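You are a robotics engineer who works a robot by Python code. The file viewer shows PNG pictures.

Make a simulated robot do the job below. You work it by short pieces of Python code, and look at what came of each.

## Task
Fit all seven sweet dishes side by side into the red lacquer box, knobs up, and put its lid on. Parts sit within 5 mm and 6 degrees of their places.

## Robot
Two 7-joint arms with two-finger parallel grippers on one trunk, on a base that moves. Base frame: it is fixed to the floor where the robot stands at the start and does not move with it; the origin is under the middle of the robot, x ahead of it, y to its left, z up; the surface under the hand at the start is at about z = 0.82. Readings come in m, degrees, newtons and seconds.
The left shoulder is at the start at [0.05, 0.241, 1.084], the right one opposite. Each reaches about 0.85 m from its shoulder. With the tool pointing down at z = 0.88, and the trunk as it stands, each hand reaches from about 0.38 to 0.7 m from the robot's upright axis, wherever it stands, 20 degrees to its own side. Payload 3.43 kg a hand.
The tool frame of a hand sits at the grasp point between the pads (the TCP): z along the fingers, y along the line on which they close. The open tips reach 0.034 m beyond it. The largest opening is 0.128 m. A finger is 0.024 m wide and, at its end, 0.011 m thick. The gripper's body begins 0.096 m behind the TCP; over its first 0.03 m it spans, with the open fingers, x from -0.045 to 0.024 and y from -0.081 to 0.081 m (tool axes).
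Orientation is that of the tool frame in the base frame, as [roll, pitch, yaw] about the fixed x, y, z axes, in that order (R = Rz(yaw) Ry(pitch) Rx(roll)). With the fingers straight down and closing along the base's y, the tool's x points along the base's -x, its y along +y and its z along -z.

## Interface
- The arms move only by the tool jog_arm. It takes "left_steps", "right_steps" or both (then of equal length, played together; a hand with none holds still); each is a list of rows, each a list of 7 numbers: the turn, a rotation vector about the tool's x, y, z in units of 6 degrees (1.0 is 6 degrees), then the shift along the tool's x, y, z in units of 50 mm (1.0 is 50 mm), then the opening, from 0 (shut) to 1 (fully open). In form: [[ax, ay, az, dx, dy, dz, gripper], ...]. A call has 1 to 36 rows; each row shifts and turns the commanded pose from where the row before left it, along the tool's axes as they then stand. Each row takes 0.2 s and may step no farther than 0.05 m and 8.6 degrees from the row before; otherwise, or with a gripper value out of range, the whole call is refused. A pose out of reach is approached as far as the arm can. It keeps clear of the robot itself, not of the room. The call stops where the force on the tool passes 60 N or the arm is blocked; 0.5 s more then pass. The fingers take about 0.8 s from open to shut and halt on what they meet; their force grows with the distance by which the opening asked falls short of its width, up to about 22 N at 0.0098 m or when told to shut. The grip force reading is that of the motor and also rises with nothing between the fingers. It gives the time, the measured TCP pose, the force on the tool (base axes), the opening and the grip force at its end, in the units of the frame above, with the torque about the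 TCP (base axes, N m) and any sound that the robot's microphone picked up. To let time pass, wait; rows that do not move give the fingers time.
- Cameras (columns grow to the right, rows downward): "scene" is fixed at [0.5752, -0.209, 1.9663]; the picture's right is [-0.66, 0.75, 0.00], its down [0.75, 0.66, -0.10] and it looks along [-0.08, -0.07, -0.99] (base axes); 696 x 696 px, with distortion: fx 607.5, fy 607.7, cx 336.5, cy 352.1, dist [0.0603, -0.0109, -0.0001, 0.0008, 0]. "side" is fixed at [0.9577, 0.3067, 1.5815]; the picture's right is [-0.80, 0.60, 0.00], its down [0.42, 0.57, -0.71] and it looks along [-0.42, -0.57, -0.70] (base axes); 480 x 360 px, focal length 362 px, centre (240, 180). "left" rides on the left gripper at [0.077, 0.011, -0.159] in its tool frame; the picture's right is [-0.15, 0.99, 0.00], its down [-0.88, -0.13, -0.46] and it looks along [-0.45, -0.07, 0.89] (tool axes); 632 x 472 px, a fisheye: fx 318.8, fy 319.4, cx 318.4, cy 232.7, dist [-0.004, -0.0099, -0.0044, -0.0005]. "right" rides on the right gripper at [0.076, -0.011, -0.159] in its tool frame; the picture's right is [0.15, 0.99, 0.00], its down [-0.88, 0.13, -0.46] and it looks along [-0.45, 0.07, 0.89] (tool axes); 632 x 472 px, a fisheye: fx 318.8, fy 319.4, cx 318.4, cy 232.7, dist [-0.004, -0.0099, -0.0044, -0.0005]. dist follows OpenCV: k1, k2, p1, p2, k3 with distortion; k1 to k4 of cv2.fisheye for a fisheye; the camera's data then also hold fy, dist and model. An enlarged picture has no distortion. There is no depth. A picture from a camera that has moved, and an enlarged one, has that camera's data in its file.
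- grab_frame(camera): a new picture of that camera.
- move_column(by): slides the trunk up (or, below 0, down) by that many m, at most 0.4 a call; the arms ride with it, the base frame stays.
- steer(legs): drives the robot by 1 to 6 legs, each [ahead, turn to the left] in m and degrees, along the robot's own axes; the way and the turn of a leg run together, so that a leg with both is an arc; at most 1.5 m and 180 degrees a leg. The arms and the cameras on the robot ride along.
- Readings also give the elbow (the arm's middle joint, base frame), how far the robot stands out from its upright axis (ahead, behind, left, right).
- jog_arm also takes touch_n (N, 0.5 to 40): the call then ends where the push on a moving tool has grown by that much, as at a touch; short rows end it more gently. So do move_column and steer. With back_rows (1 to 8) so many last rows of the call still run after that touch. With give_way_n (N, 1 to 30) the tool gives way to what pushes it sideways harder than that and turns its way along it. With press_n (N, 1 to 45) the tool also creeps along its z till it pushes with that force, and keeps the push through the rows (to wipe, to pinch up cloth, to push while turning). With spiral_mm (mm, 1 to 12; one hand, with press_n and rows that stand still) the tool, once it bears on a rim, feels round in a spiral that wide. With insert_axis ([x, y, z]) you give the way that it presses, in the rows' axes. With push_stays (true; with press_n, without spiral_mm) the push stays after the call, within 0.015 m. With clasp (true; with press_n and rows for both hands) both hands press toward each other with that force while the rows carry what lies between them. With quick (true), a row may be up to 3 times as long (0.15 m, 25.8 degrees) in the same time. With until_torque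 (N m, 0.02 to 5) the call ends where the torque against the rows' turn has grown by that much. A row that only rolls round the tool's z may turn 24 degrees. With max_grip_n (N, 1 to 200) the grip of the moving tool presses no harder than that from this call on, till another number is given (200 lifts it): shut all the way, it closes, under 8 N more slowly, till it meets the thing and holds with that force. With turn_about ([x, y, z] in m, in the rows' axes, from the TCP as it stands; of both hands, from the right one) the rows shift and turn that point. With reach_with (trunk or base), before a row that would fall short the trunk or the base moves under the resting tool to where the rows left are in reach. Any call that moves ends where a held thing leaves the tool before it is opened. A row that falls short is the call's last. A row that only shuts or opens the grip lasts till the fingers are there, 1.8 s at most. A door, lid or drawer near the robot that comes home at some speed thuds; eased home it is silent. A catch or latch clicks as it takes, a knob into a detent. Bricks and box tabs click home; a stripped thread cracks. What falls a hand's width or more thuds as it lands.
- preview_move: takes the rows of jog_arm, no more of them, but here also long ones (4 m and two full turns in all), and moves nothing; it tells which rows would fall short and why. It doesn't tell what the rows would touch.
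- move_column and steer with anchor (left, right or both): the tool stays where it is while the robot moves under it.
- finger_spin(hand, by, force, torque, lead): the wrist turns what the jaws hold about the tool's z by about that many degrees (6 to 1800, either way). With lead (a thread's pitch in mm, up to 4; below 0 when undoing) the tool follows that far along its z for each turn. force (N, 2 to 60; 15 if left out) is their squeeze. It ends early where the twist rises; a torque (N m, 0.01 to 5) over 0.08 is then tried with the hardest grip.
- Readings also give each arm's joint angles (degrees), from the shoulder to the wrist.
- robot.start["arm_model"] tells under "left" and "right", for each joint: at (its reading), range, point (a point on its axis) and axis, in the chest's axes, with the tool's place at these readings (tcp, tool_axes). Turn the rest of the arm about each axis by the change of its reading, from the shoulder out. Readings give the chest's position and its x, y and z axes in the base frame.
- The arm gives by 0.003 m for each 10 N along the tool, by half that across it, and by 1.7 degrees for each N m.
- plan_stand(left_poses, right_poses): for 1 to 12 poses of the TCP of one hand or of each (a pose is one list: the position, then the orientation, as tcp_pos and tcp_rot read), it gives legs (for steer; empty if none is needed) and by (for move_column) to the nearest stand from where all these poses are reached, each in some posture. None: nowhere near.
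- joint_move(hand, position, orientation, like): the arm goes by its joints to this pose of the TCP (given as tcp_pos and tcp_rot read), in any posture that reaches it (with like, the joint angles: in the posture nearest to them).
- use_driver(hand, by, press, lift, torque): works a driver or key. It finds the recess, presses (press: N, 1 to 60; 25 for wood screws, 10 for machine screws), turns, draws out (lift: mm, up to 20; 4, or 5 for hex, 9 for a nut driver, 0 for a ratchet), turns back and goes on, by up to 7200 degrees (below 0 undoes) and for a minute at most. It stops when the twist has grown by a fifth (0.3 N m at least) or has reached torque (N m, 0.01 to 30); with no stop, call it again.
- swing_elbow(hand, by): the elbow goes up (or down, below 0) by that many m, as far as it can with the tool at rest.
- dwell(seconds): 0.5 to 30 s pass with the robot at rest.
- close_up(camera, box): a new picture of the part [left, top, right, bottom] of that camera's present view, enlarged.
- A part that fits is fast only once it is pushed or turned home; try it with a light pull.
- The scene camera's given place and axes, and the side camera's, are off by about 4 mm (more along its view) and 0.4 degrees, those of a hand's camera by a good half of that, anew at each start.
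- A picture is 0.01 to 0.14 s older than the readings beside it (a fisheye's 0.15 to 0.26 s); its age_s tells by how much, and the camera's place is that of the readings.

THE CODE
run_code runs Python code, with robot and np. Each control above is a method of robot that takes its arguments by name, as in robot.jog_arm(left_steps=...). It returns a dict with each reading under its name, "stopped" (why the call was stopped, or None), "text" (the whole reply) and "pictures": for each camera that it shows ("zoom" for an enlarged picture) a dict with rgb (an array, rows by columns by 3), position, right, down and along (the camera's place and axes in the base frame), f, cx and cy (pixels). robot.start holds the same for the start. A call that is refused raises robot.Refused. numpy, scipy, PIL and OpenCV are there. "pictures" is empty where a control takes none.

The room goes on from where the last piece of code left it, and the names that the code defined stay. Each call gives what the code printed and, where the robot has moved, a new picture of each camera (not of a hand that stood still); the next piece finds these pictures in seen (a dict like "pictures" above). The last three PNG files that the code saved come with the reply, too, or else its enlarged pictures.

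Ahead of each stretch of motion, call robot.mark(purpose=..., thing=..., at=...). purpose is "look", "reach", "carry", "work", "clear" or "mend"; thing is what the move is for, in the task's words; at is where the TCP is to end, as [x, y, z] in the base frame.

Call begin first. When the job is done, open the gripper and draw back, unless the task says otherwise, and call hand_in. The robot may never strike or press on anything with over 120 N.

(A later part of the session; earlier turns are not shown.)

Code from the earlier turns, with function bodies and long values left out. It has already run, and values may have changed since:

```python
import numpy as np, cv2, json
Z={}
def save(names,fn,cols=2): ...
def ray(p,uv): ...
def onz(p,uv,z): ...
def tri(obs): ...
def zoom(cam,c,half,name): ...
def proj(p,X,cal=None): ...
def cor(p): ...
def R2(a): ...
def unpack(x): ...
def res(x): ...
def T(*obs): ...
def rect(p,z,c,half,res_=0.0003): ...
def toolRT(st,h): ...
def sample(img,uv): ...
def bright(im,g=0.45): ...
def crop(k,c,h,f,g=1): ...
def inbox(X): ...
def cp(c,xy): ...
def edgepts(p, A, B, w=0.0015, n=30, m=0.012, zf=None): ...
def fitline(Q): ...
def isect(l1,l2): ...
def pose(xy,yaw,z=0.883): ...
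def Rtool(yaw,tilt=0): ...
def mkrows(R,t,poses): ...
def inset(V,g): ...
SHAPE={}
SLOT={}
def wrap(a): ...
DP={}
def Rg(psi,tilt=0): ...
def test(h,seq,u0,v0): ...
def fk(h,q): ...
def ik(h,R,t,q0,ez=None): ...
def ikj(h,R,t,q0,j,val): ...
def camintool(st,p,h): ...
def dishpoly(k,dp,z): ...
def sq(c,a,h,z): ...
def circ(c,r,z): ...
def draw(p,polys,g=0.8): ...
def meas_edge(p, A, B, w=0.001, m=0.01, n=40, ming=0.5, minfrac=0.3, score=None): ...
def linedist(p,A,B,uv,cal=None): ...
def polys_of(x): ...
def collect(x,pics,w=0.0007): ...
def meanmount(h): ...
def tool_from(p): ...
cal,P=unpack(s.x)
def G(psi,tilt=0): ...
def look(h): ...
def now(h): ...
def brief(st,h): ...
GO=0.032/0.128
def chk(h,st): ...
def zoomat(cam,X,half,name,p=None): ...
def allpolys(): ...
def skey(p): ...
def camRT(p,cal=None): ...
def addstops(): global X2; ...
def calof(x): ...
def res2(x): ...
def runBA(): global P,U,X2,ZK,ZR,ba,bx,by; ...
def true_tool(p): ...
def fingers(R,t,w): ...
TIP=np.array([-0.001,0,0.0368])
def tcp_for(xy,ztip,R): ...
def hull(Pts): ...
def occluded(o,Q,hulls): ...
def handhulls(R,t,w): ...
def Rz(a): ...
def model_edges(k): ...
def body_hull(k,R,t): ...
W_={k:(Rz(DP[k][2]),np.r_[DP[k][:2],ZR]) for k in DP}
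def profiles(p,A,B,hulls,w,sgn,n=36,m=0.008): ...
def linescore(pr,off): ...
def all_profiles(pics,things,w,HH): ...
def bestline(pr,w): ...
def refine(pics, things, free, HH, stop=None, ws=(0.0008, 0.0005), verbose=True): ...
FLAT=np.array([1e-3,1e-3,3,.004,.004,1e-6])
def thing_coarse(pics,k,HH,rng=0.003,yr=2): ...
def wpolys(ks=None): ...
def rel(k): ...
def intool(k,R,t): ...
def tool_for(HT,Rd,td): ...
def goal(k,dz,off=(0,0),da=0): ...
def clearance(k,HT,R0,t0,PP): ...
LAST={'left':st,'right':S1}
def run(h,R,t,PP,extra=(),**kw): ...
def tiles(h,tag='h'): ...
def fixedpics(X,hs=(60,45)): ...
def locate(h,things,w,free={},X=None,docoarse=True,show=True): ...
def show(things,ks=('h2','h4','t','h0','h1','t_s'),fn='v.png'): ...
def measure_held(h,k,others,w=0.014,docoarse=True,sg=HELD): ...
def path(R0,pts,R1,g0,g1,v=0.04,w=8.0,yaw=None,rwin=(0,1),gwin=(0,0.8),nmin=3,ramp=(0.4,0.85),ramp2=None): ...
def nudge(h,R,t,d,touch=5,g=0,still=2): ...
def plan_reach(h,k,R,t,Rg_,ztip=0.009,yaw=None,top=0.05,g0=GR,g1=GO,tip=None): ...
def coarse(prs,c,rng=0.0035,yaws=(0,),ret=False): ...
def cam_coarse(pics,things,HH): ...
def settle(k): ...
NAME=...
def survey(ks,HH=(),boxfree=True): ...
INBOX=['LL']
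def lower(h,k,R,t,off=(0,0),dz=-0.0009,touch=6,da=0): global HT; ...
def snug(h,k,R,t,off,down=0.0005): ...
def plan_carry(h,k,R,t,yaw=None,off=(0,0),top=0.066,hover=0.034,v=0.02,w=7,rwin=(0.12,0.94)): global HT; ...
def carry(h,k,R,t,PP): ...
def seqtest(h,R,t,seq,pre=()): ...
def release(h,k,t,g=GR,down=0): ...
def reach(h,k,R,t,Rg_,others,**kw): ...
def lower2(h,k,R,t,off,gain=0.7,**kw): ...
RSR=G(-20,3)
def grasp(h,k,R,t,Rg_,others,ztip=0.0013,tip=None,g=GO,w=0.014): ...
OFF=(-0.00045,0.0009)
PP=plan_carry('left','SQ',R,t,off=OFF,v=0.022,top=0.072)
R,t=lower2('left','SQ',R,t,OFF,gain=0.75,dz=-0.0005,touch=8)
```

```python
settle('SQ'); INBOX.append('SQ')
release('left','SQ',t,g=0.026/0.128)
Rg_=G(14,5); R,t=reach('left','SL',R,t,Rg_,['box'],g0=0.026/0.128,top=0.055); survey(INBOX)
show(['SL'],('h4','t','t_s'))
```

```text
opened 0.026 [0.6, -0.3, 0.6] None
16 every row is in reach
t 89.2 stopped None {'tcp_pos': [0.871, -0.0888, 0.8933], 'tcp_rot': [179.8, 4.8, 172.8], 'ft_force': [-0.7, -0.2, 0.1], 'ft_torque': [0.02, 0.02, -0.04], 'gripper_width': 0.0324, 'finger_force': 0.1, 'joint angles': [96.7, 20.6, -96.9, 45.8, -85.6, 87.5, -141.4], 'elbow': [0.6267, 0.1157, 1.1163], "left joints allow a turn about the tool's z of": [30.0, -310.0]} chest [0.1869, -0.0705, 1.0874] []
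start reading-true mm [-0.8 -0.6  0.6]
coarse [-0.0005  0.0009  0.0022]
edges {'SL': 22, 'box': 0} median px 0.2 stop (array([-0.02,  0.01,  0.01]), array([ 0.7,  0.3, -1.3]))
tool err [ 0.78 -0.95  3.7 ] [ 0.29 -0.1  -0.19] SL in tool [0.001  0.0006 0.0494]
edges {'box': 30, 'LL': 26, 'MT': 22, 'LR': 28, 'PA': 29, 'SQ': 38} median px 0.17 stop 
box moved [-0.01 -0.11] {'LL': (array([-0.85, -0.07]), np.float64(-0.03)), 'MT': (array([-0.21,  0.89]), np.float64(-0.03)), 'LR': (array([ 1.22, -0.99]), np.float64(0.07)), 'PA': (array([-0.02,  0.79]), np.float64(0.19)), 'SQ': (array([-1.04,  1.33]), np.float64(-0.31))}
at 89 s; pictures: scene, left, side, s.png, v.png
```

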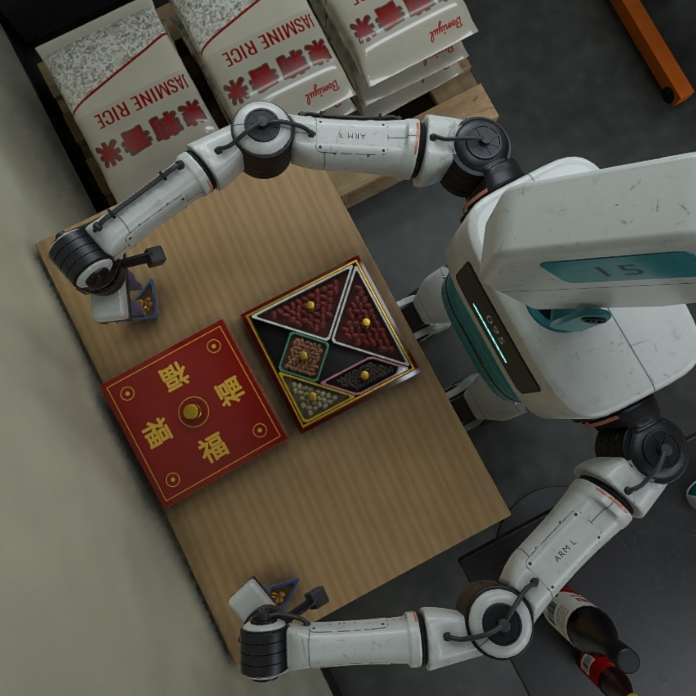

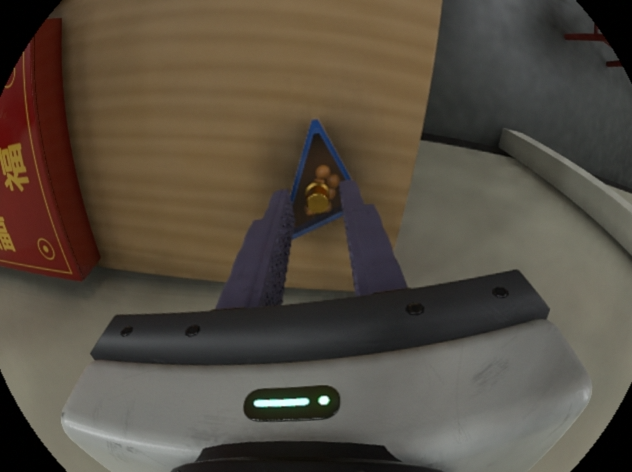

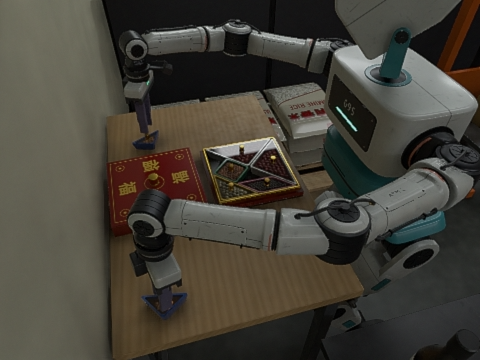

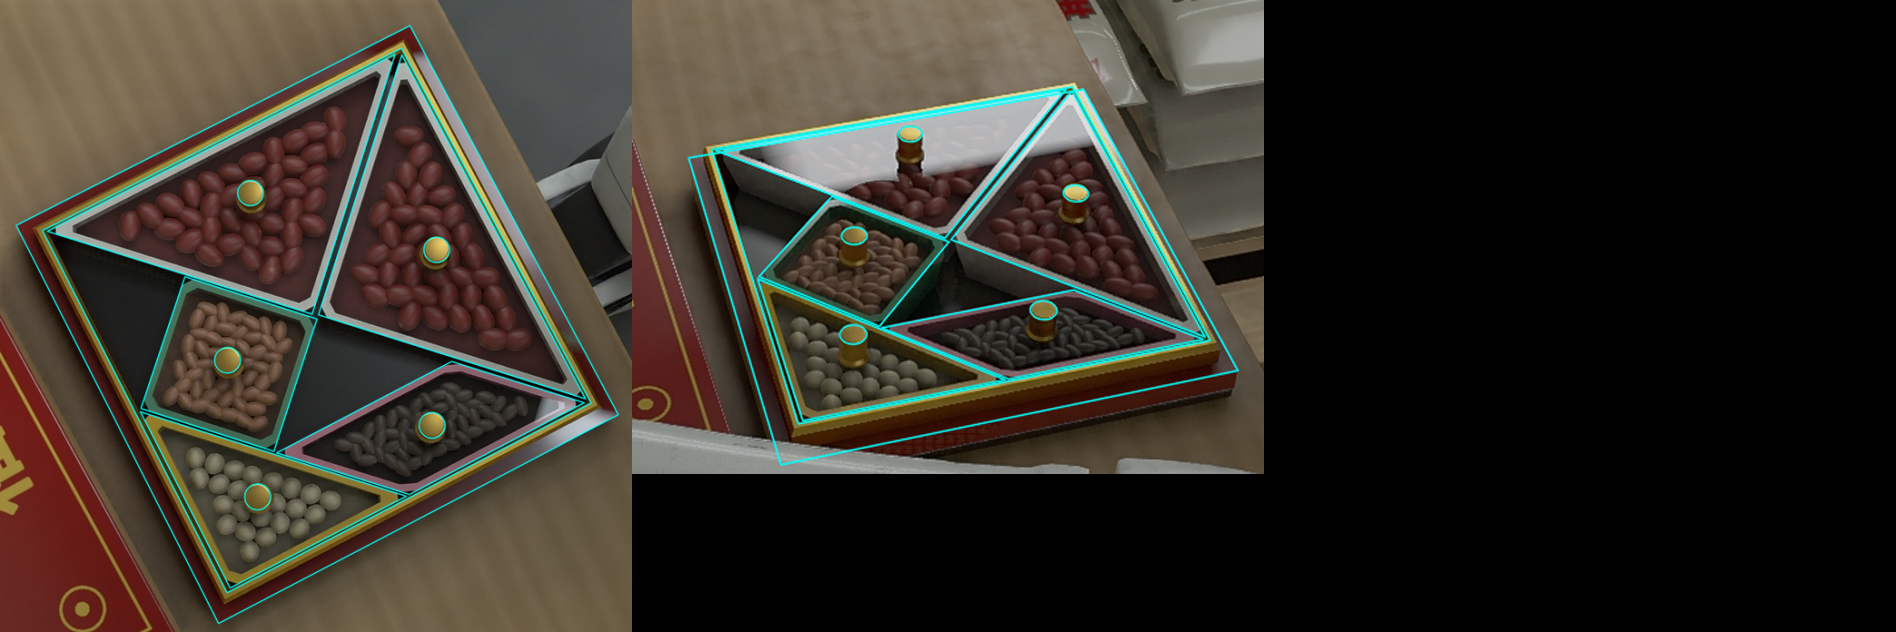

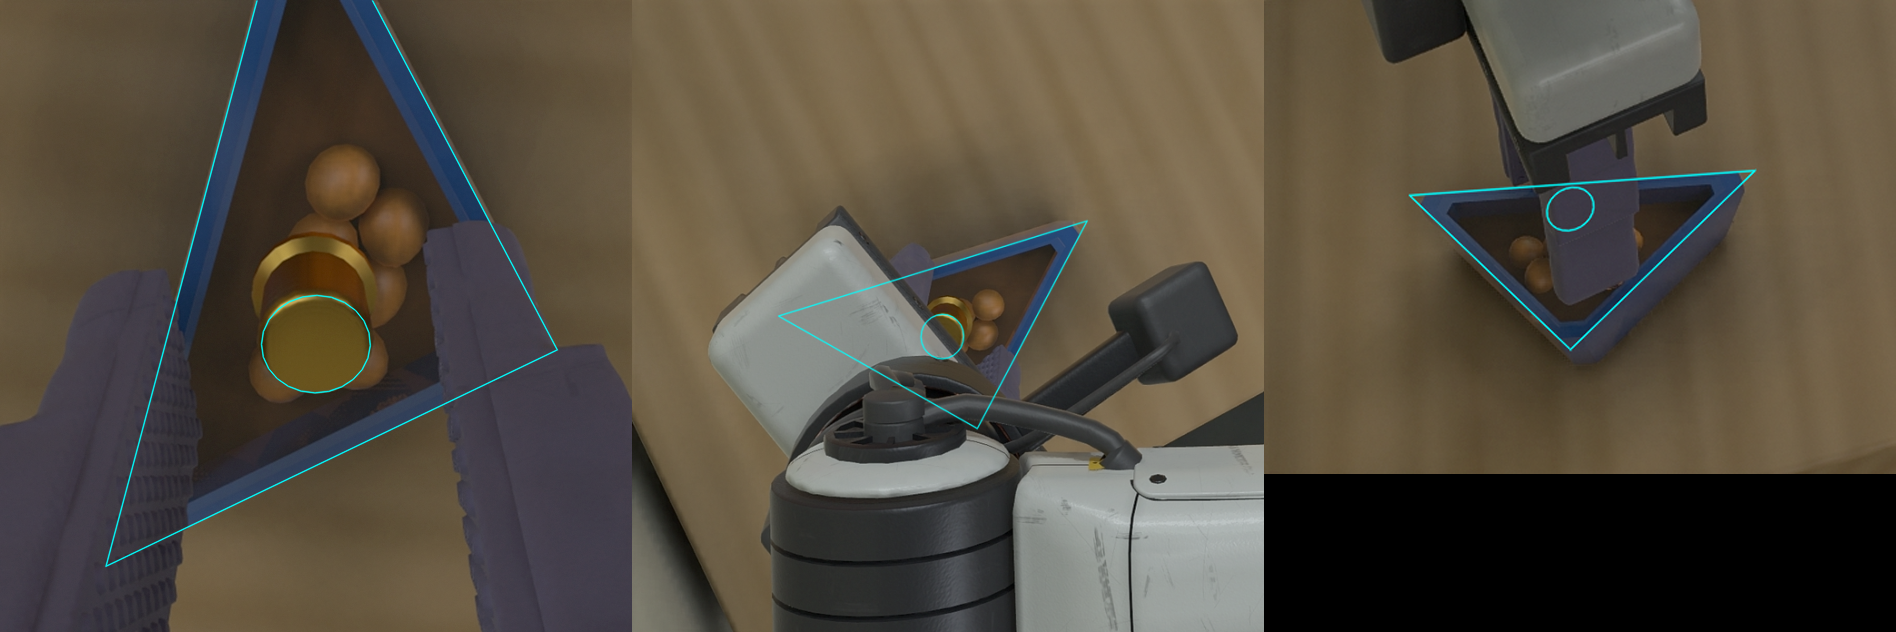

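```python
R,t=grasp('left','SL',R,t,Rg_,[],ztip=0.0028)
def best_slot(k):
    Rb,tb=W_['box']
    def poly(j): return ((np.c_[SHAPE[j],np.zeros(len(SHAPE[j]))]@W_[j][0].T+W_[j][1]-tb)@Rb)[:,:2]
    def sep(A,B):
        o=[]
        for X,Y in ((A,B),(B,A)):
            for i in range(len(X)):
                d=X[(i+1)%len(X)]-X[i]; n=np.array([d[1],-d[0]])/np.linalg.norm(d); o.append(((Y-X[i])@n).min())
        return max(o)
    oth=[poly(j) for j in INBOX]; best=(-9,)
    for x in np.arange(-.003,.003,.0001):
        for y in np.arange(-.003,.003,.0001):
            V=SHAPE[k]+SLOT[k]+[x,y]; g=min([sep(V,B) for B in oth]+[0.1106-np.abs(V).max()])
            if g>best[0]: best=(g,(x,y))
    print('gap',best); return best[1]
OFF=best_slot('SL'); yaw=(-rel('SL')[1][2])%360
PP=plan_carry('left','SL',R,t,yaw=yaw,off=OFF,v=0.028,w=8.4,top=0.075,rwin=(0.04,0.93))
```

```text
t 90.1 stopped None {'tcp_pos': [0.8689, -0.0871, 0.8842], 'tcp_rot': [179.8, 4.9, 172.8], 'ft_force': [0.3, 1.4, 1.8], 'ft_torque': [0.09, -0.02, 0.0], 'gripper_width': 0.0325, 'finger_force': 0.8, 'joint angles': [95.9, 21.0, -97.1, 46.6, -85.9, 86.5, -140.8], 'elbow': [0.6276, 0.1163, 1.1162], "left joints allow a turn about the tool's z of": [30.0, -310.0]} chest [0.1865, -0.0705, 1.0875] []
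start reading-true mm [-0. -1. -1.]
t 91.3 stopped None {'tcp_pos': [0.8689, -0.0867, 0.8843], 'tcp_rot': [-179.8, 4.9, 172.8], 'ft_force': [-0.3, 0.3, 1.7], 'mean force': [-0.02, 0.3, 2.68], 'ft_torque': [0.05, 0.03, -0.03], 'gripper_width': 0.0138, 'finger_force': 22.0, 'joint angles': [95.9, 21.3, -96.9, 47.0, -85.8, 86.3, -140.8], 'elbow': [0.6267, 0.1192, 1.1145], "left joints allow a turn about the tool's z of": [30.0, -310.0]} chest [0.1867, -0.0705, 1.0874] []
coarse [ 0.0015  0.0011 -0.0023]
edges {'SL': 14} median px 0.17 stop (array([-0.05, -0.02,  0.02]), array([-0.1,  1. , -0.7]))
tool err [-0.28 -0.32  0.63] [-0.07 -0.09 -0.14] SL in tool [-0.0011 -0.0004  0.0403]
moved [ 0.09 -0.81] tips over cover 3.4
gap (np.float64(0.0013154793621694347), (np.float64(-0.0018000000000000021), np.float64(0.0007999999999999934)))
32 rows; clearance [200, 200, 200, 201, 205, 197, 177, 157, 139, 122, 106, 91, 78, 65, 54, 44, 44, 44, 44, 44, 44, 39, 30, 30, 29, 28, 26, 23, 18, 19, 12, 9] every row is in reach
at 91 s; pictures: scene, left, side, v.png
```

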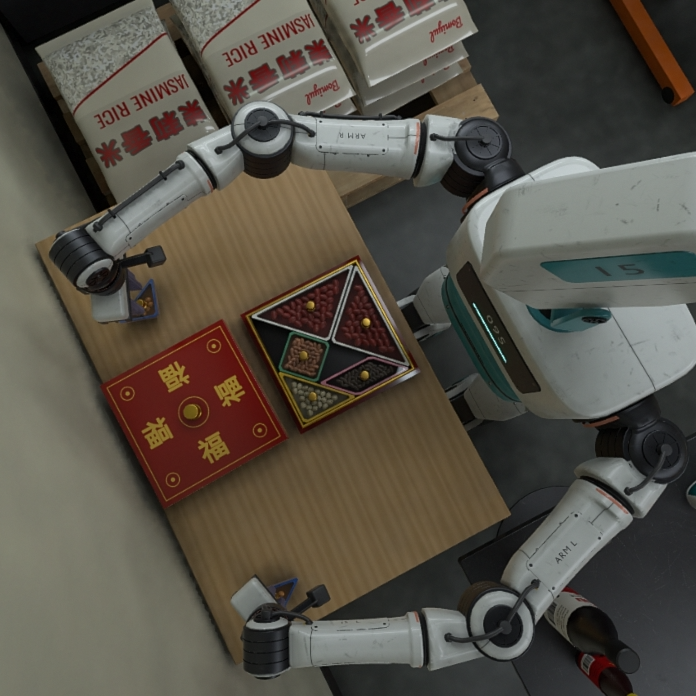

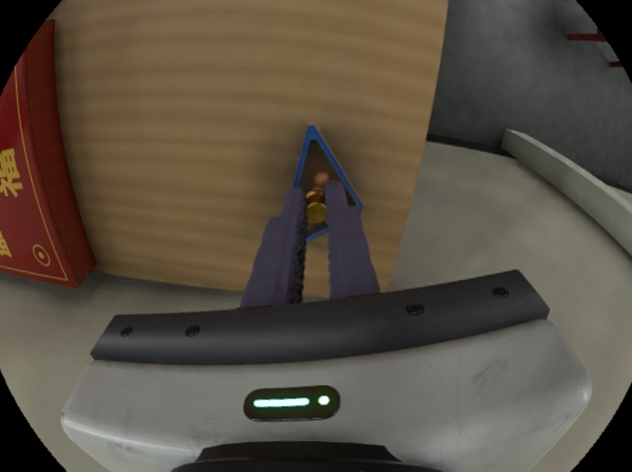

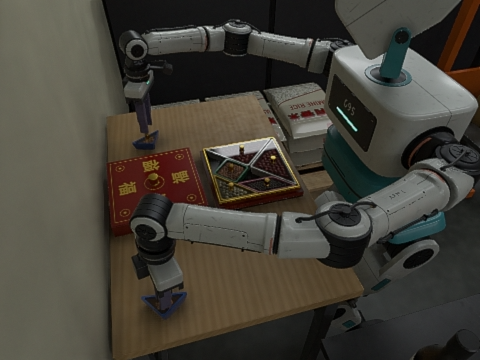

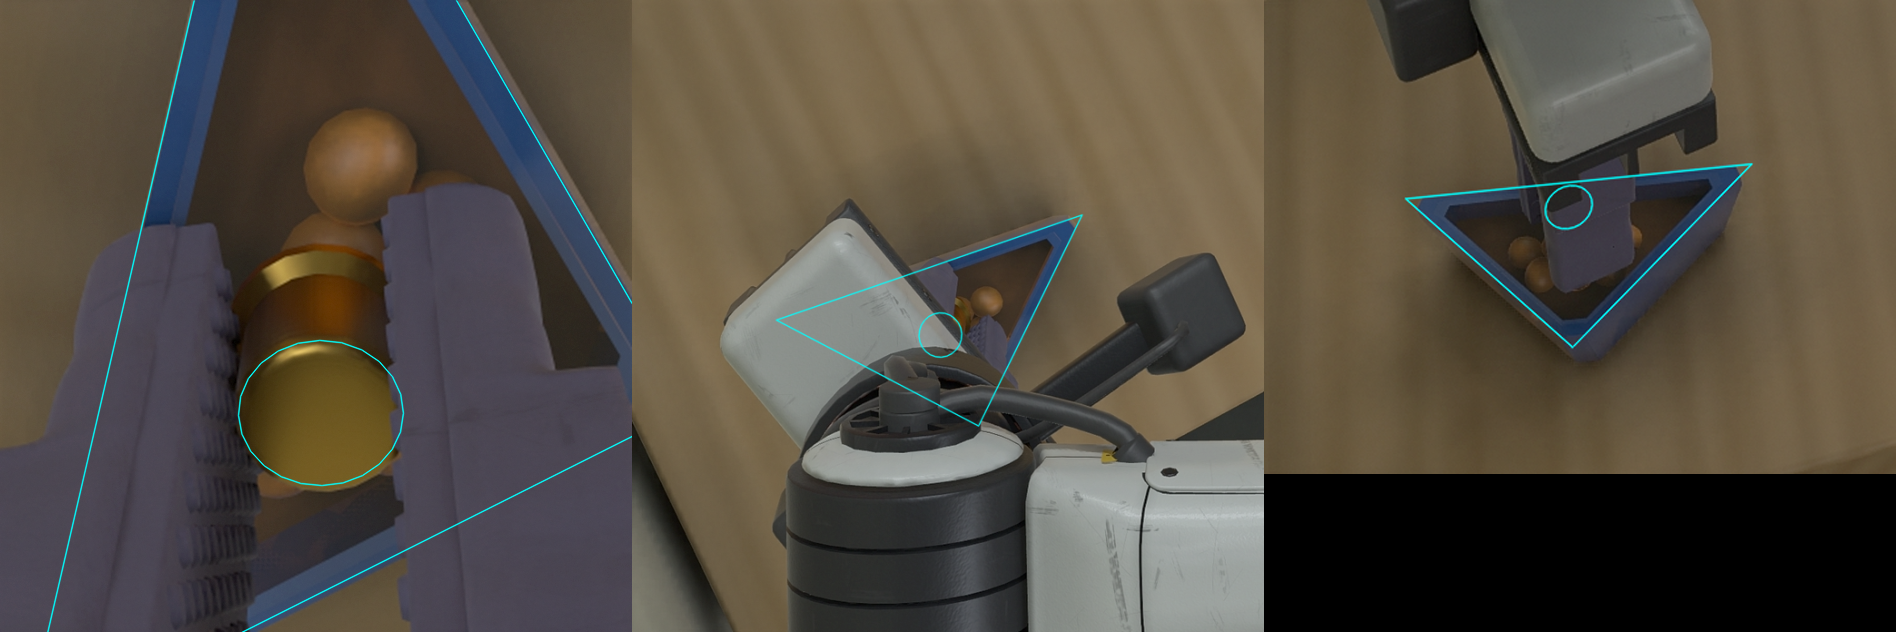

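```python
t=t+R@np.array([-0.0008,-0.0001,0.002])
PP=plan_carry('left','SL',R,t,yaw=yaw,off=OFF,v=0.028,w=8.4,top=0.075,hover=0.035,rwin=(0.04,0.93))
R,t=carry('left','SL',R,t,PP)
```

```text
32 rows; clearance [200, 200, 200, 201, 205, 197, 176, 157, 138, 121, 105, 90, 77, 64, 53, 44, 44, 44, 44, 44, 44, 38, 30, 30, 29, 28, 26, 23, 18, 18, 13, 10] every row is in reach
t 98.2 stopped None {'tcp_pos': [0.4886, -0.2774, 0.9278], 'tcp_rot': [179.9, 5.3, 1.7], 'ft_force': [-0.9, 0.7, -0.7], 'mean force': [-0.07, 0.22, -0.47], 'ft_torque': [0.03, 0.0, -0.01], 'gripper_width': 0.0138, 'finger_force': 21.8, 'joint angles': [116.8, -1.2, -104.3, 89.5, -57.1, 75.3, 105.5], 'elbow': [0.5714, 0.0149, 1.2206], "left joints allow a turn about the tool's z of": [280.0, -90.0]} chest [0.1865, -0.0707, 1.0855] []
start reading-true mm [-2.   0.7  1.2]
coarse [ 0.0033  0.0005 -0.0008]
predicted (array([ 0.62, -0.76, 35.69]), array([-0.24,  0.19, -0.21])) slip coarse [-0.0004  0.      0.25  ]
edges {'box': 39, 'LL': 16, 'MT': 25, 'LR': 20, 'PA': 25, 'SQ': 26, 'SL': 18} median px 0.17 stop (array([-0.05, -0.03, -0.04]), array([-0.7, -3.3, -1.3]))
measured (array([ 0.27, -1.  , 35.45]), array([-0.14,  0.16,  0.14])) tool err [ 1.87 -2.26  0.69] [-0.14  0.26 -0.22] slip [-0.39  0.07  0.29] [ 0.04  0.07 -0.36]
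at 98 s; pictures: scene, left, side, v.png
```

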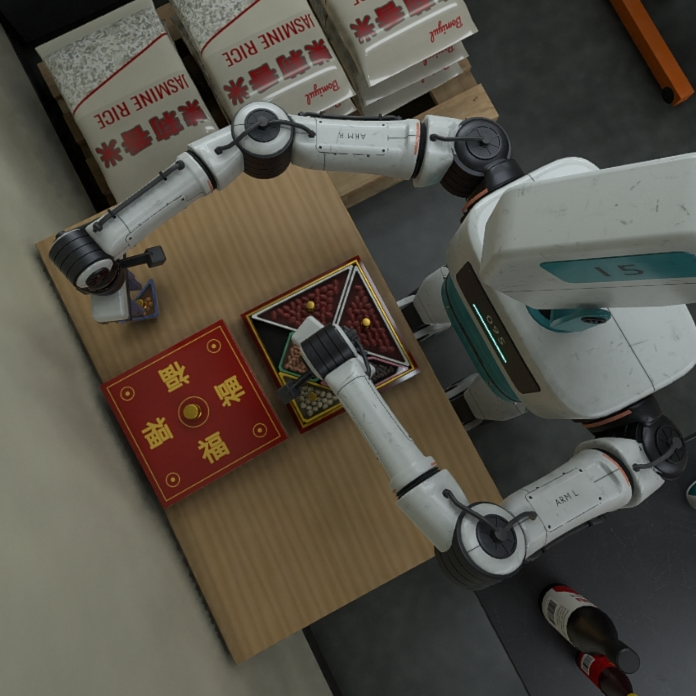

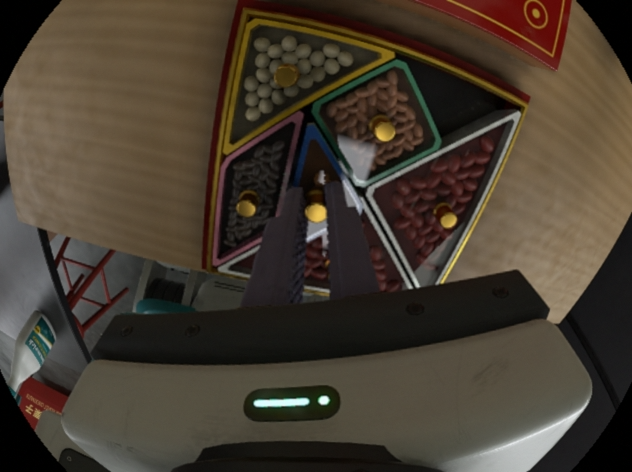

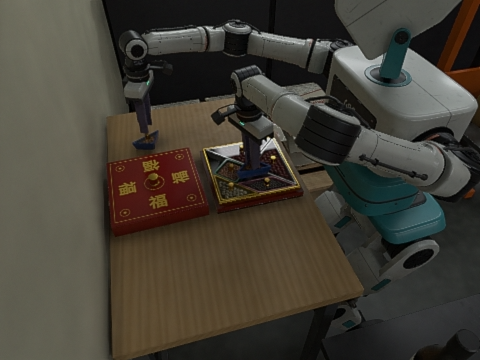

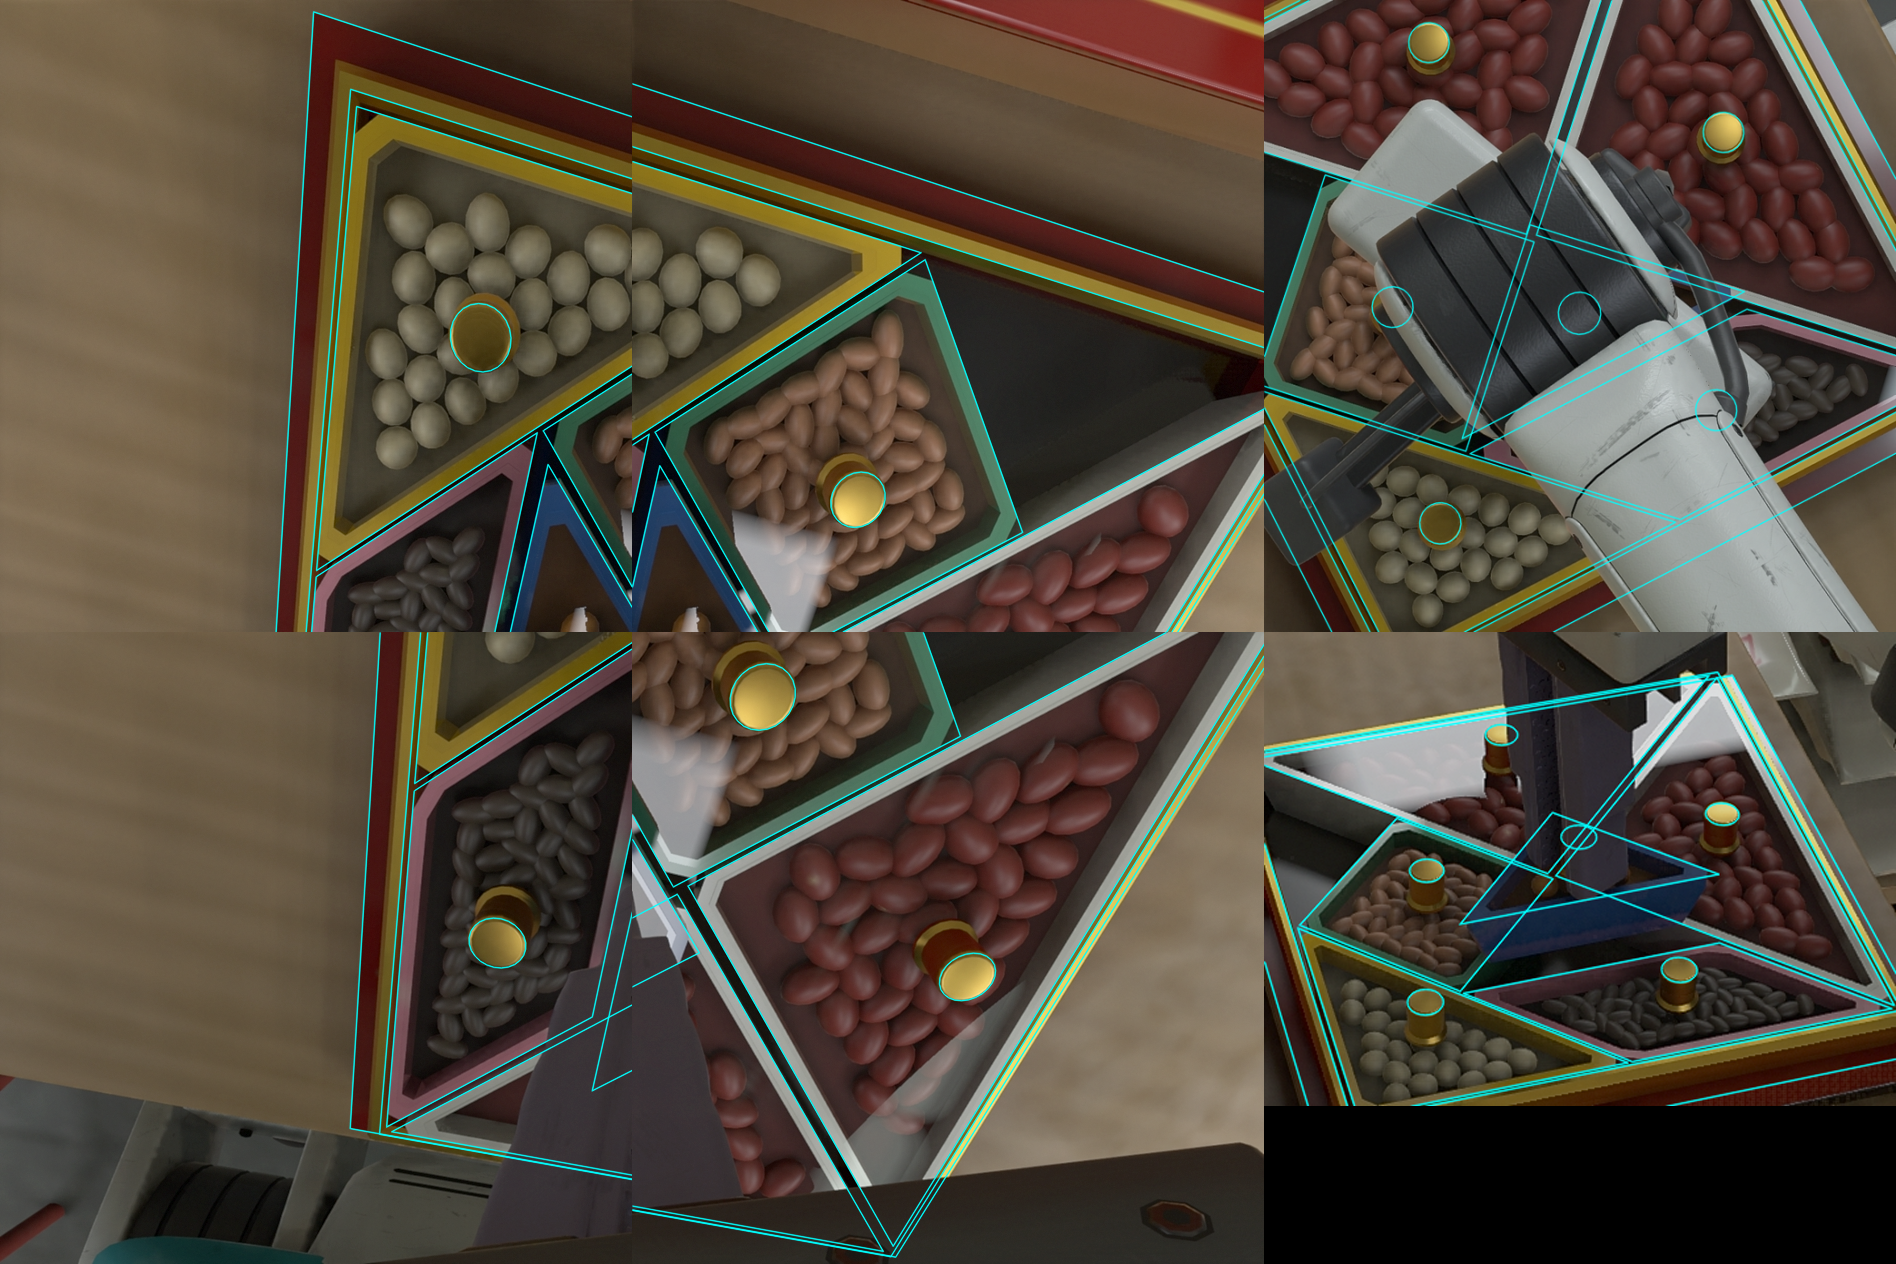

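```python
R,t=lower2('left','SL',R,t,OFF,gain=0.85,dz=-0.0004,touch=7)
```

```text
t 100.8 stopped None {'tcp_pos': [0.4877, -0.2759, 0.8925], 'tcp_rot': [179.9, 5.2, 1.7], 'ft_force': [-0.7, 0.6, 2.6], 'mean force': [-0.16, 0.45, 1.61], 'ft_torque': [0.02, -0.07, -0.03], 'gripper_width': 0.0138, 'finger_force': 21.9, 'joint angles': [114.1, -1.6, -107.2, 91.7, -60.2, 71.2, 107.0], 'elbow': [0.5726, 0.0069, 1.2074], "left joints allow a turn about the tool's z of": [280.0, -80.0]} chest [0.1863, -0.0706, 1.0856] []
start reading-true mm [-2.1  1.3  1. ]
coarse [ 0.0035  0.0015 -0.    ]
predicted (array([-1.91,  1.28,  0.08]), array([-0.13,  0.06,  0.16])) slip coarse [0. 0. 0.]
edges {'box': 34, 'LL': 16, 'MT': 26, 'LR': 18, 'PA': 26, 'SQ': 28, 'SL': 18} median px 0.17 stop (array([-0.03, -0.03,  0.1 ]), array([-1.8, -3.2, -1.5]))
measured (array([-1.81,  1.31,  0.3 ]), array([-0.13, -0.12,  0.14])) tool err [-0.11  0.92  0.45] [-0.08  0.    0.14] slip [ 0.07  0.02 -0.26] [-0.05  0.17  0.02]
at 101 s; pictures: scene, left, side, v.png
```

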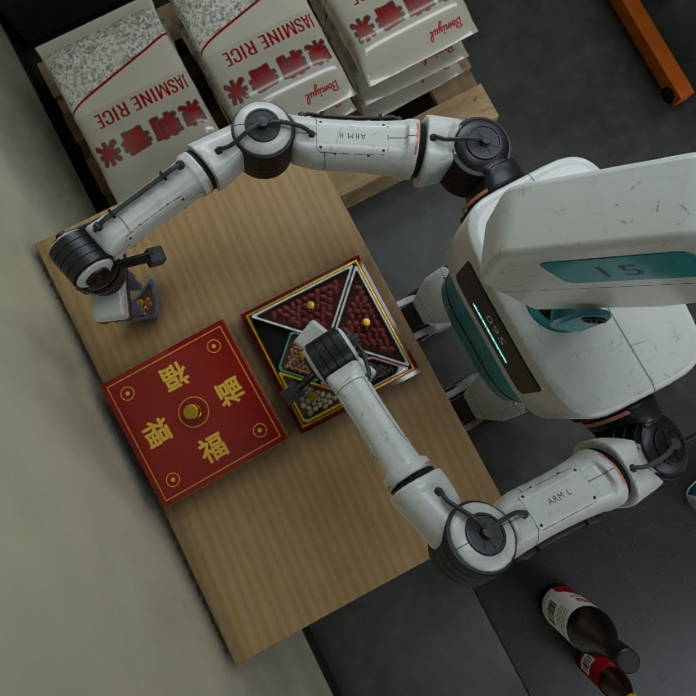

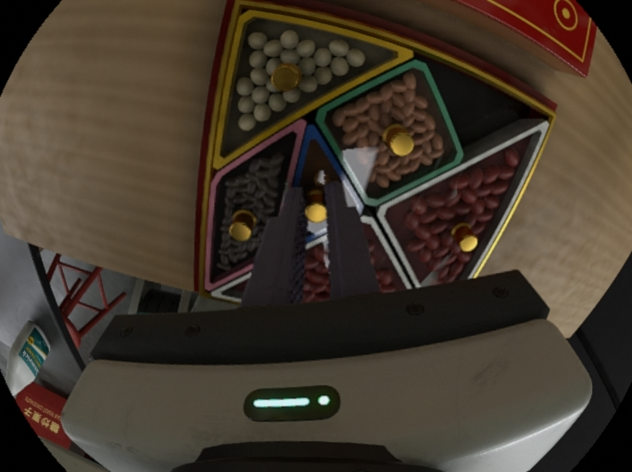

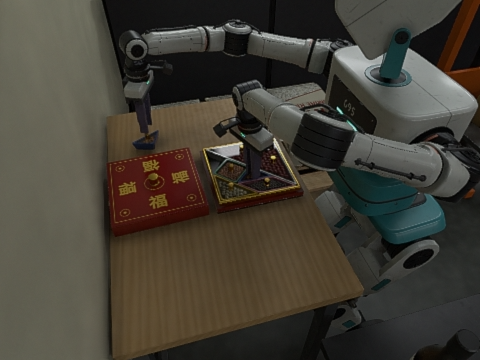

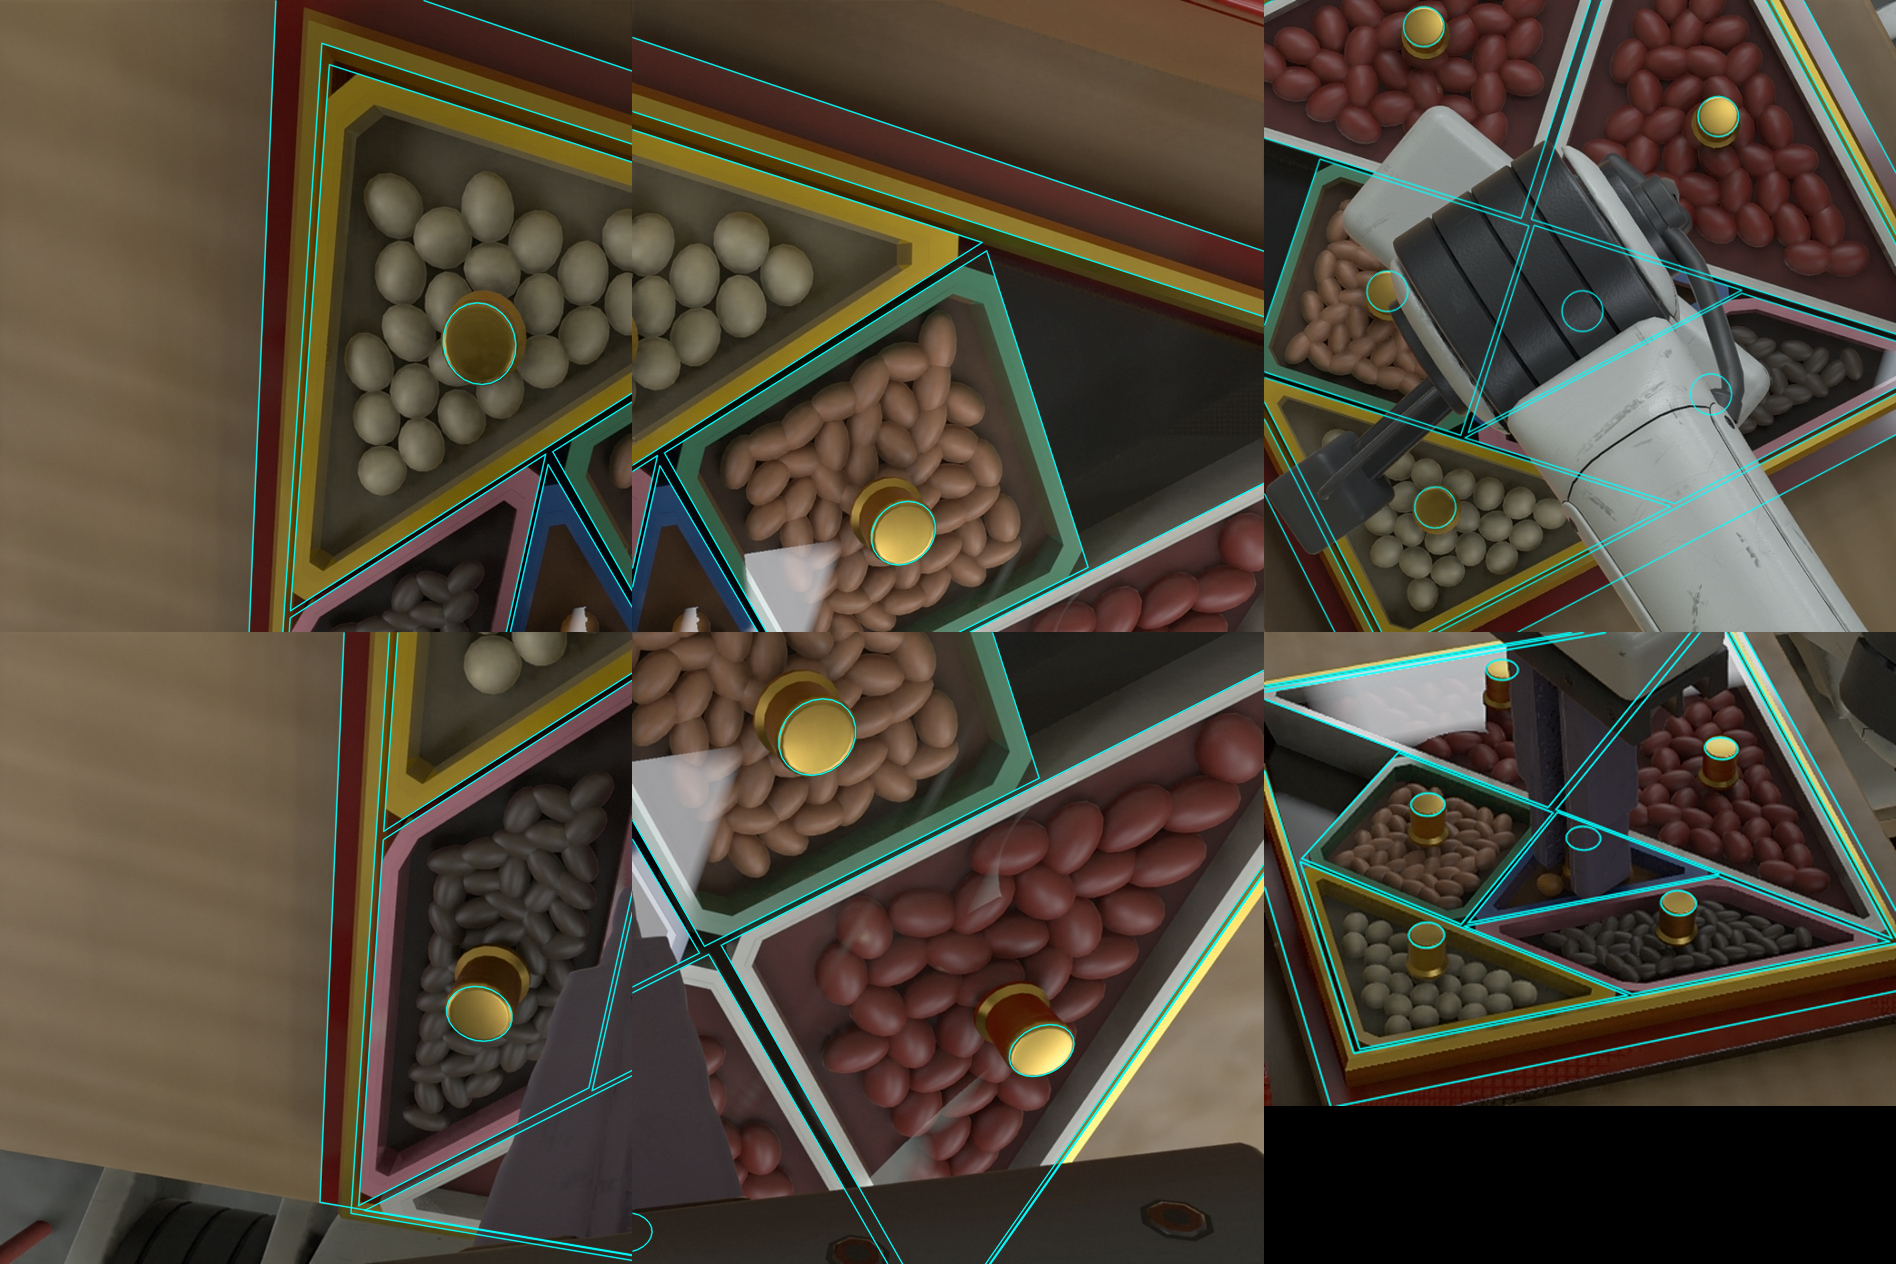

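```python
settle('SL'); INBOX.append('SL')
g=0.026/0.128
release('left','SL',t,g=g)
park=np.r_[R2(-21)@[0.49,0.15],0.985]
PP=path(R,[t,t+[0,0,0.025],np.r_[t[:2],0.965],park],R,g,1,v=0.04,gwin=(0.15,0.9),ramp=(0.3,0.7),ramp2=(0.3,0.7))
print(robot.preview_move(left_steps=mkrows(R,t,PP))['text'])
robot.mark(purpose='clear',thing=NAME['SL'],at=park.tolist())
st=run('left',R,t,PP); survey(INBOX)
Rl,tl=W_['lid']; V=sq((0,0),0,0.1155,0)@Rl.T+tl
for i in range(4):
    pr=profiles(Z['lid'],V[i],V[(i+1)%4],[],0.012,0); D=pr['D'].mean(0); g_=D[:,1]
    print(0.1155+pr['ss'][g_.argmax()],0.1155+pr['ss'][g_.argmin()])
```

```text
opened 0.026 [0.0, 1.3, 2.8] None
every row is in reach
t 104.1 stopped None {'tcp_pos': [0.5073, -0.0347, 0.9847], 'tcp_rot': [179.8, 5.0, 1.8], 'ft_force': [-0.1, 0.0, 0.0], 'ft_torque': [0.05, -0.03, -0.01], 'gripper_width': 0.1281, 'finger_force': 0.1, 'joint angles': [129.6, 45.5, -102.9, 128.7, -53.8, 84.9, 101.4], 'elbow': [0.5615, 0.2641, 1.2325], "left joints allow a turn about the tool's z of": [290.0, -100.0]} chest [0.1865, -0.0707, 1.0857] []
start reading-true mm [-1.8  0.2  1.1]
edges {'box': 30, 'LL': 25, 'MT': 22, 'LR': 28, 'PA': 30, 'SQ': 39, 'SL': 32} median px 0.17 stop 
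box moved [-0.01 -0.12] {'LL': (array([-0.85, -0.05]), np.float64(-0.03)), 'MT': (array([-0.21,  0.89]), np.float64(-0.02)), 'LR': (array([ 1.23, -0.99]), np.float64(0.07)), 'PA': (array([-0.12,  0.92]), np.float64(0.19)), 'SQ': (array([-1.04,  1.34]), np.float64(-0.32)), 'SL': (array([-2.06,  1.19]), np.float64(0.03))}
0.11339999999999995 0.11524999999999994
0.11319999999999994 0.11499999999999994
0.11299999999999995 0.11484999999999994
0.11314999999999995 0.11509999999999992
at 104 s; pictures: scene, left, side, s.png
```

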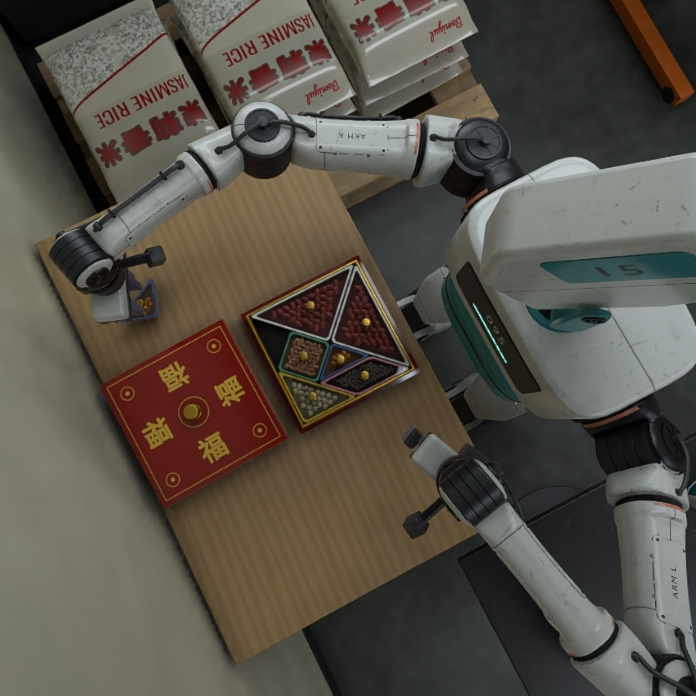

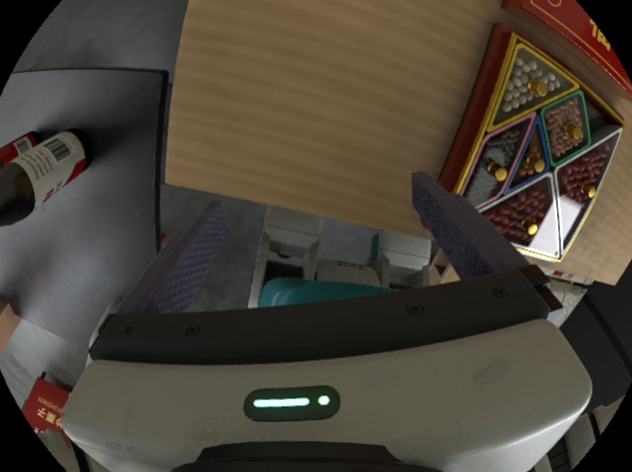

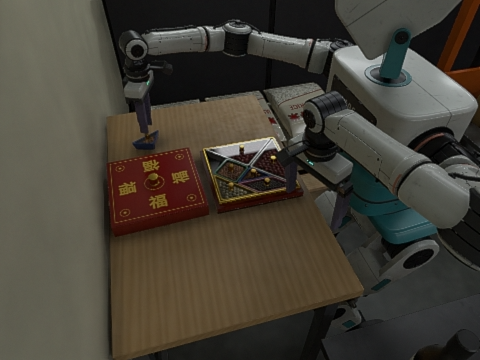

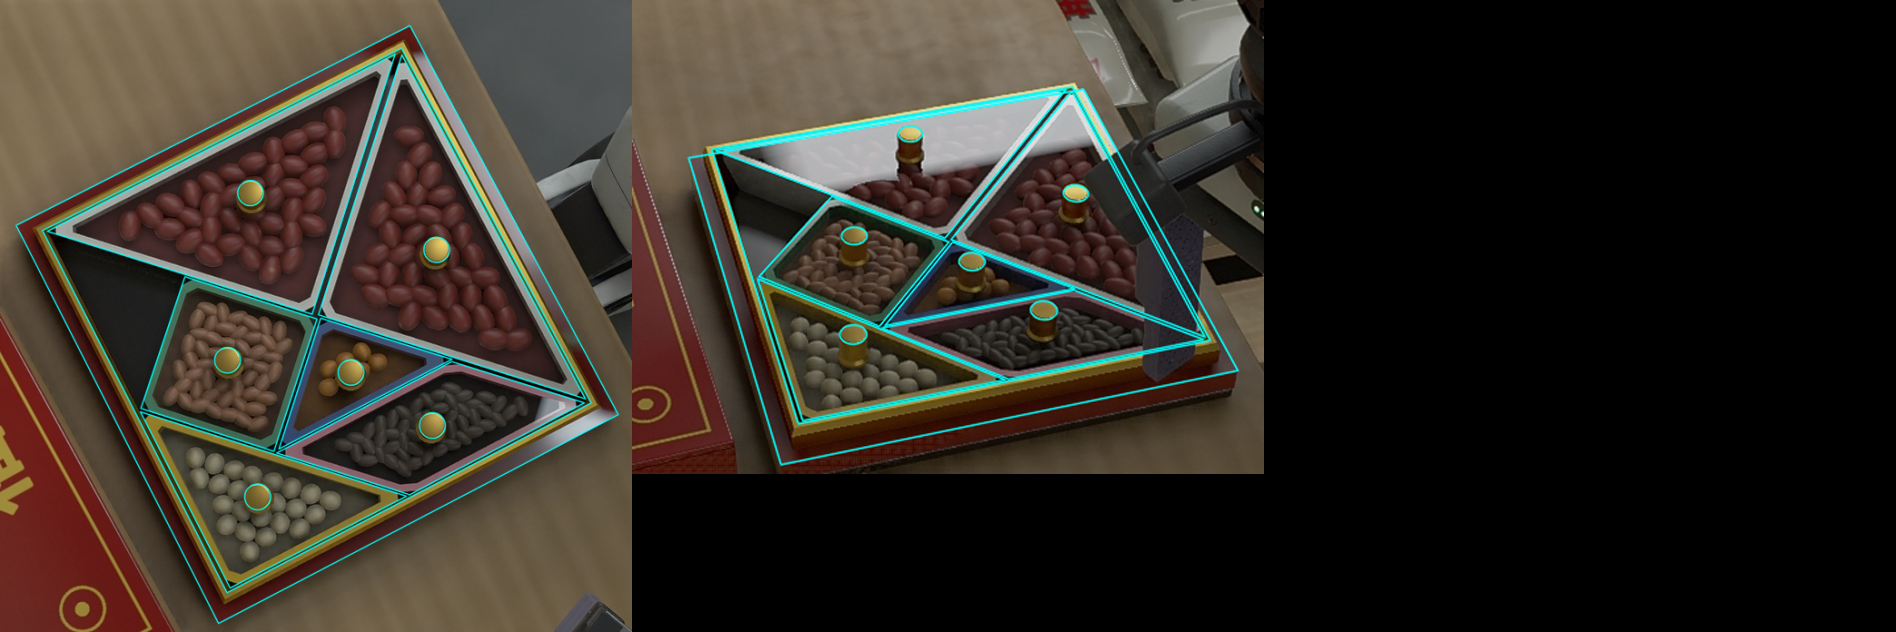

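```python
LIDE=[(sq((0,0),0,.1132,0),1),(sq((0,0),0,.11505,0),-1)]
refine([Z['lid'],Z['lid_s']],['lid'],{'lid':FLAT},[])
R,t=locate('right',['SR','lid'],0.032,show=False)
R,t=grasp('right','SR',R,t,RSR,['lid'],ztip=0.0022)
OFF=best_slot('SR')
PP=plan_carry('right','SR',R,t,off=OFF,v=0.022,top=0.072,hover=0.035,rwin=(0.1,0.9))
```

```text
edges {'lid': 14} median px 0.07 stop 
coarse [ 0.0005  0.0009 -0.    ]
edges {'SR': 27, 'lid': 20} median px 0.11 stop (array([-0.14,  0.12,  0.03]), array([ 0.7, -0.8,  0.3]))
tool err [-2.94 -0.29 -0.81] [-0.01 -0.19 -0.16] SR in tool [-0.0008  0.002   0.076 ]
t 105.6 stopped None {'tcp_pos': [0.6497, -0.6162, 0.8838], 'tcp_rot': [180.0, 2.9, 138.8], 'ft_force': [0.3, 0.4, -0.3], 'ft_torque': [-0.02, -0.03, -0.01], 'gripper_width': 0.032, 'finger_force': 0.1, 'joint angles': [93.9, 33.2, -91.5, 47.5, 90.2, -90.2, 34.6], 'elbow': [0.3413, -0.5539, 1.1056], "right joints allow a turn about the tool's z of": [130.0, -200.0]} chest [0.1858, -0.0707, 1.086] []
start reading-true mm [-0.7  0.5  0. ]
t 106.6 stopped None {'tcp_pos': [0.6499, -0.6164, 0.8838], 'tcp_rot': [180.0, 2.5, 138.7], 'ft_force': [0.7, -0.6, 0.1], 'mean force': [0.07, -0.31, -0.06], 'ft_torque': [0.01, -0.02, 0.0], 'gripper_width': 0.0134, 'finger_force': 22.4, 'joint angles': [93.9, 32.6, -91.4, 46.3, 90.5, -90.6, 33.9], 'elbow': [0.3445, -0.5516, 1.1051], "right joints allow a turn about the tool's z of": [130.0, -200.0]} chest [0.1858, -0.0707, 1.086] []
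coarse [ 0.0007 -0.0017 -0.0008]
edges {'SR': 19, 'lid': 18} median px 0.11 stop (array([-0.04,  0.02, -0.01]), array([-1.2,  0.9,  1.3]))
tool err [ 1.14 -0.73 -0.15] [ 0.32  0.16 -0.14] SR in tool [ 0.0001 -0.      0.0388]
moved [0.25 0.15] tips over cover 2.0
gap (np.float64(0.0015100903902971613), (np.float64(-0.0006000000000000042), np.float64(0.0011999999999999927)))
22 rows; clearance [65, 65, 65, 65, 65, 62, 51, 40, 37, 39, 40, 41, 41, 41, 40, 39, 37, 34, 30, 18, 12, 9] every row is in reach
at 107 s; pictures: scene, right, side, v.png
```

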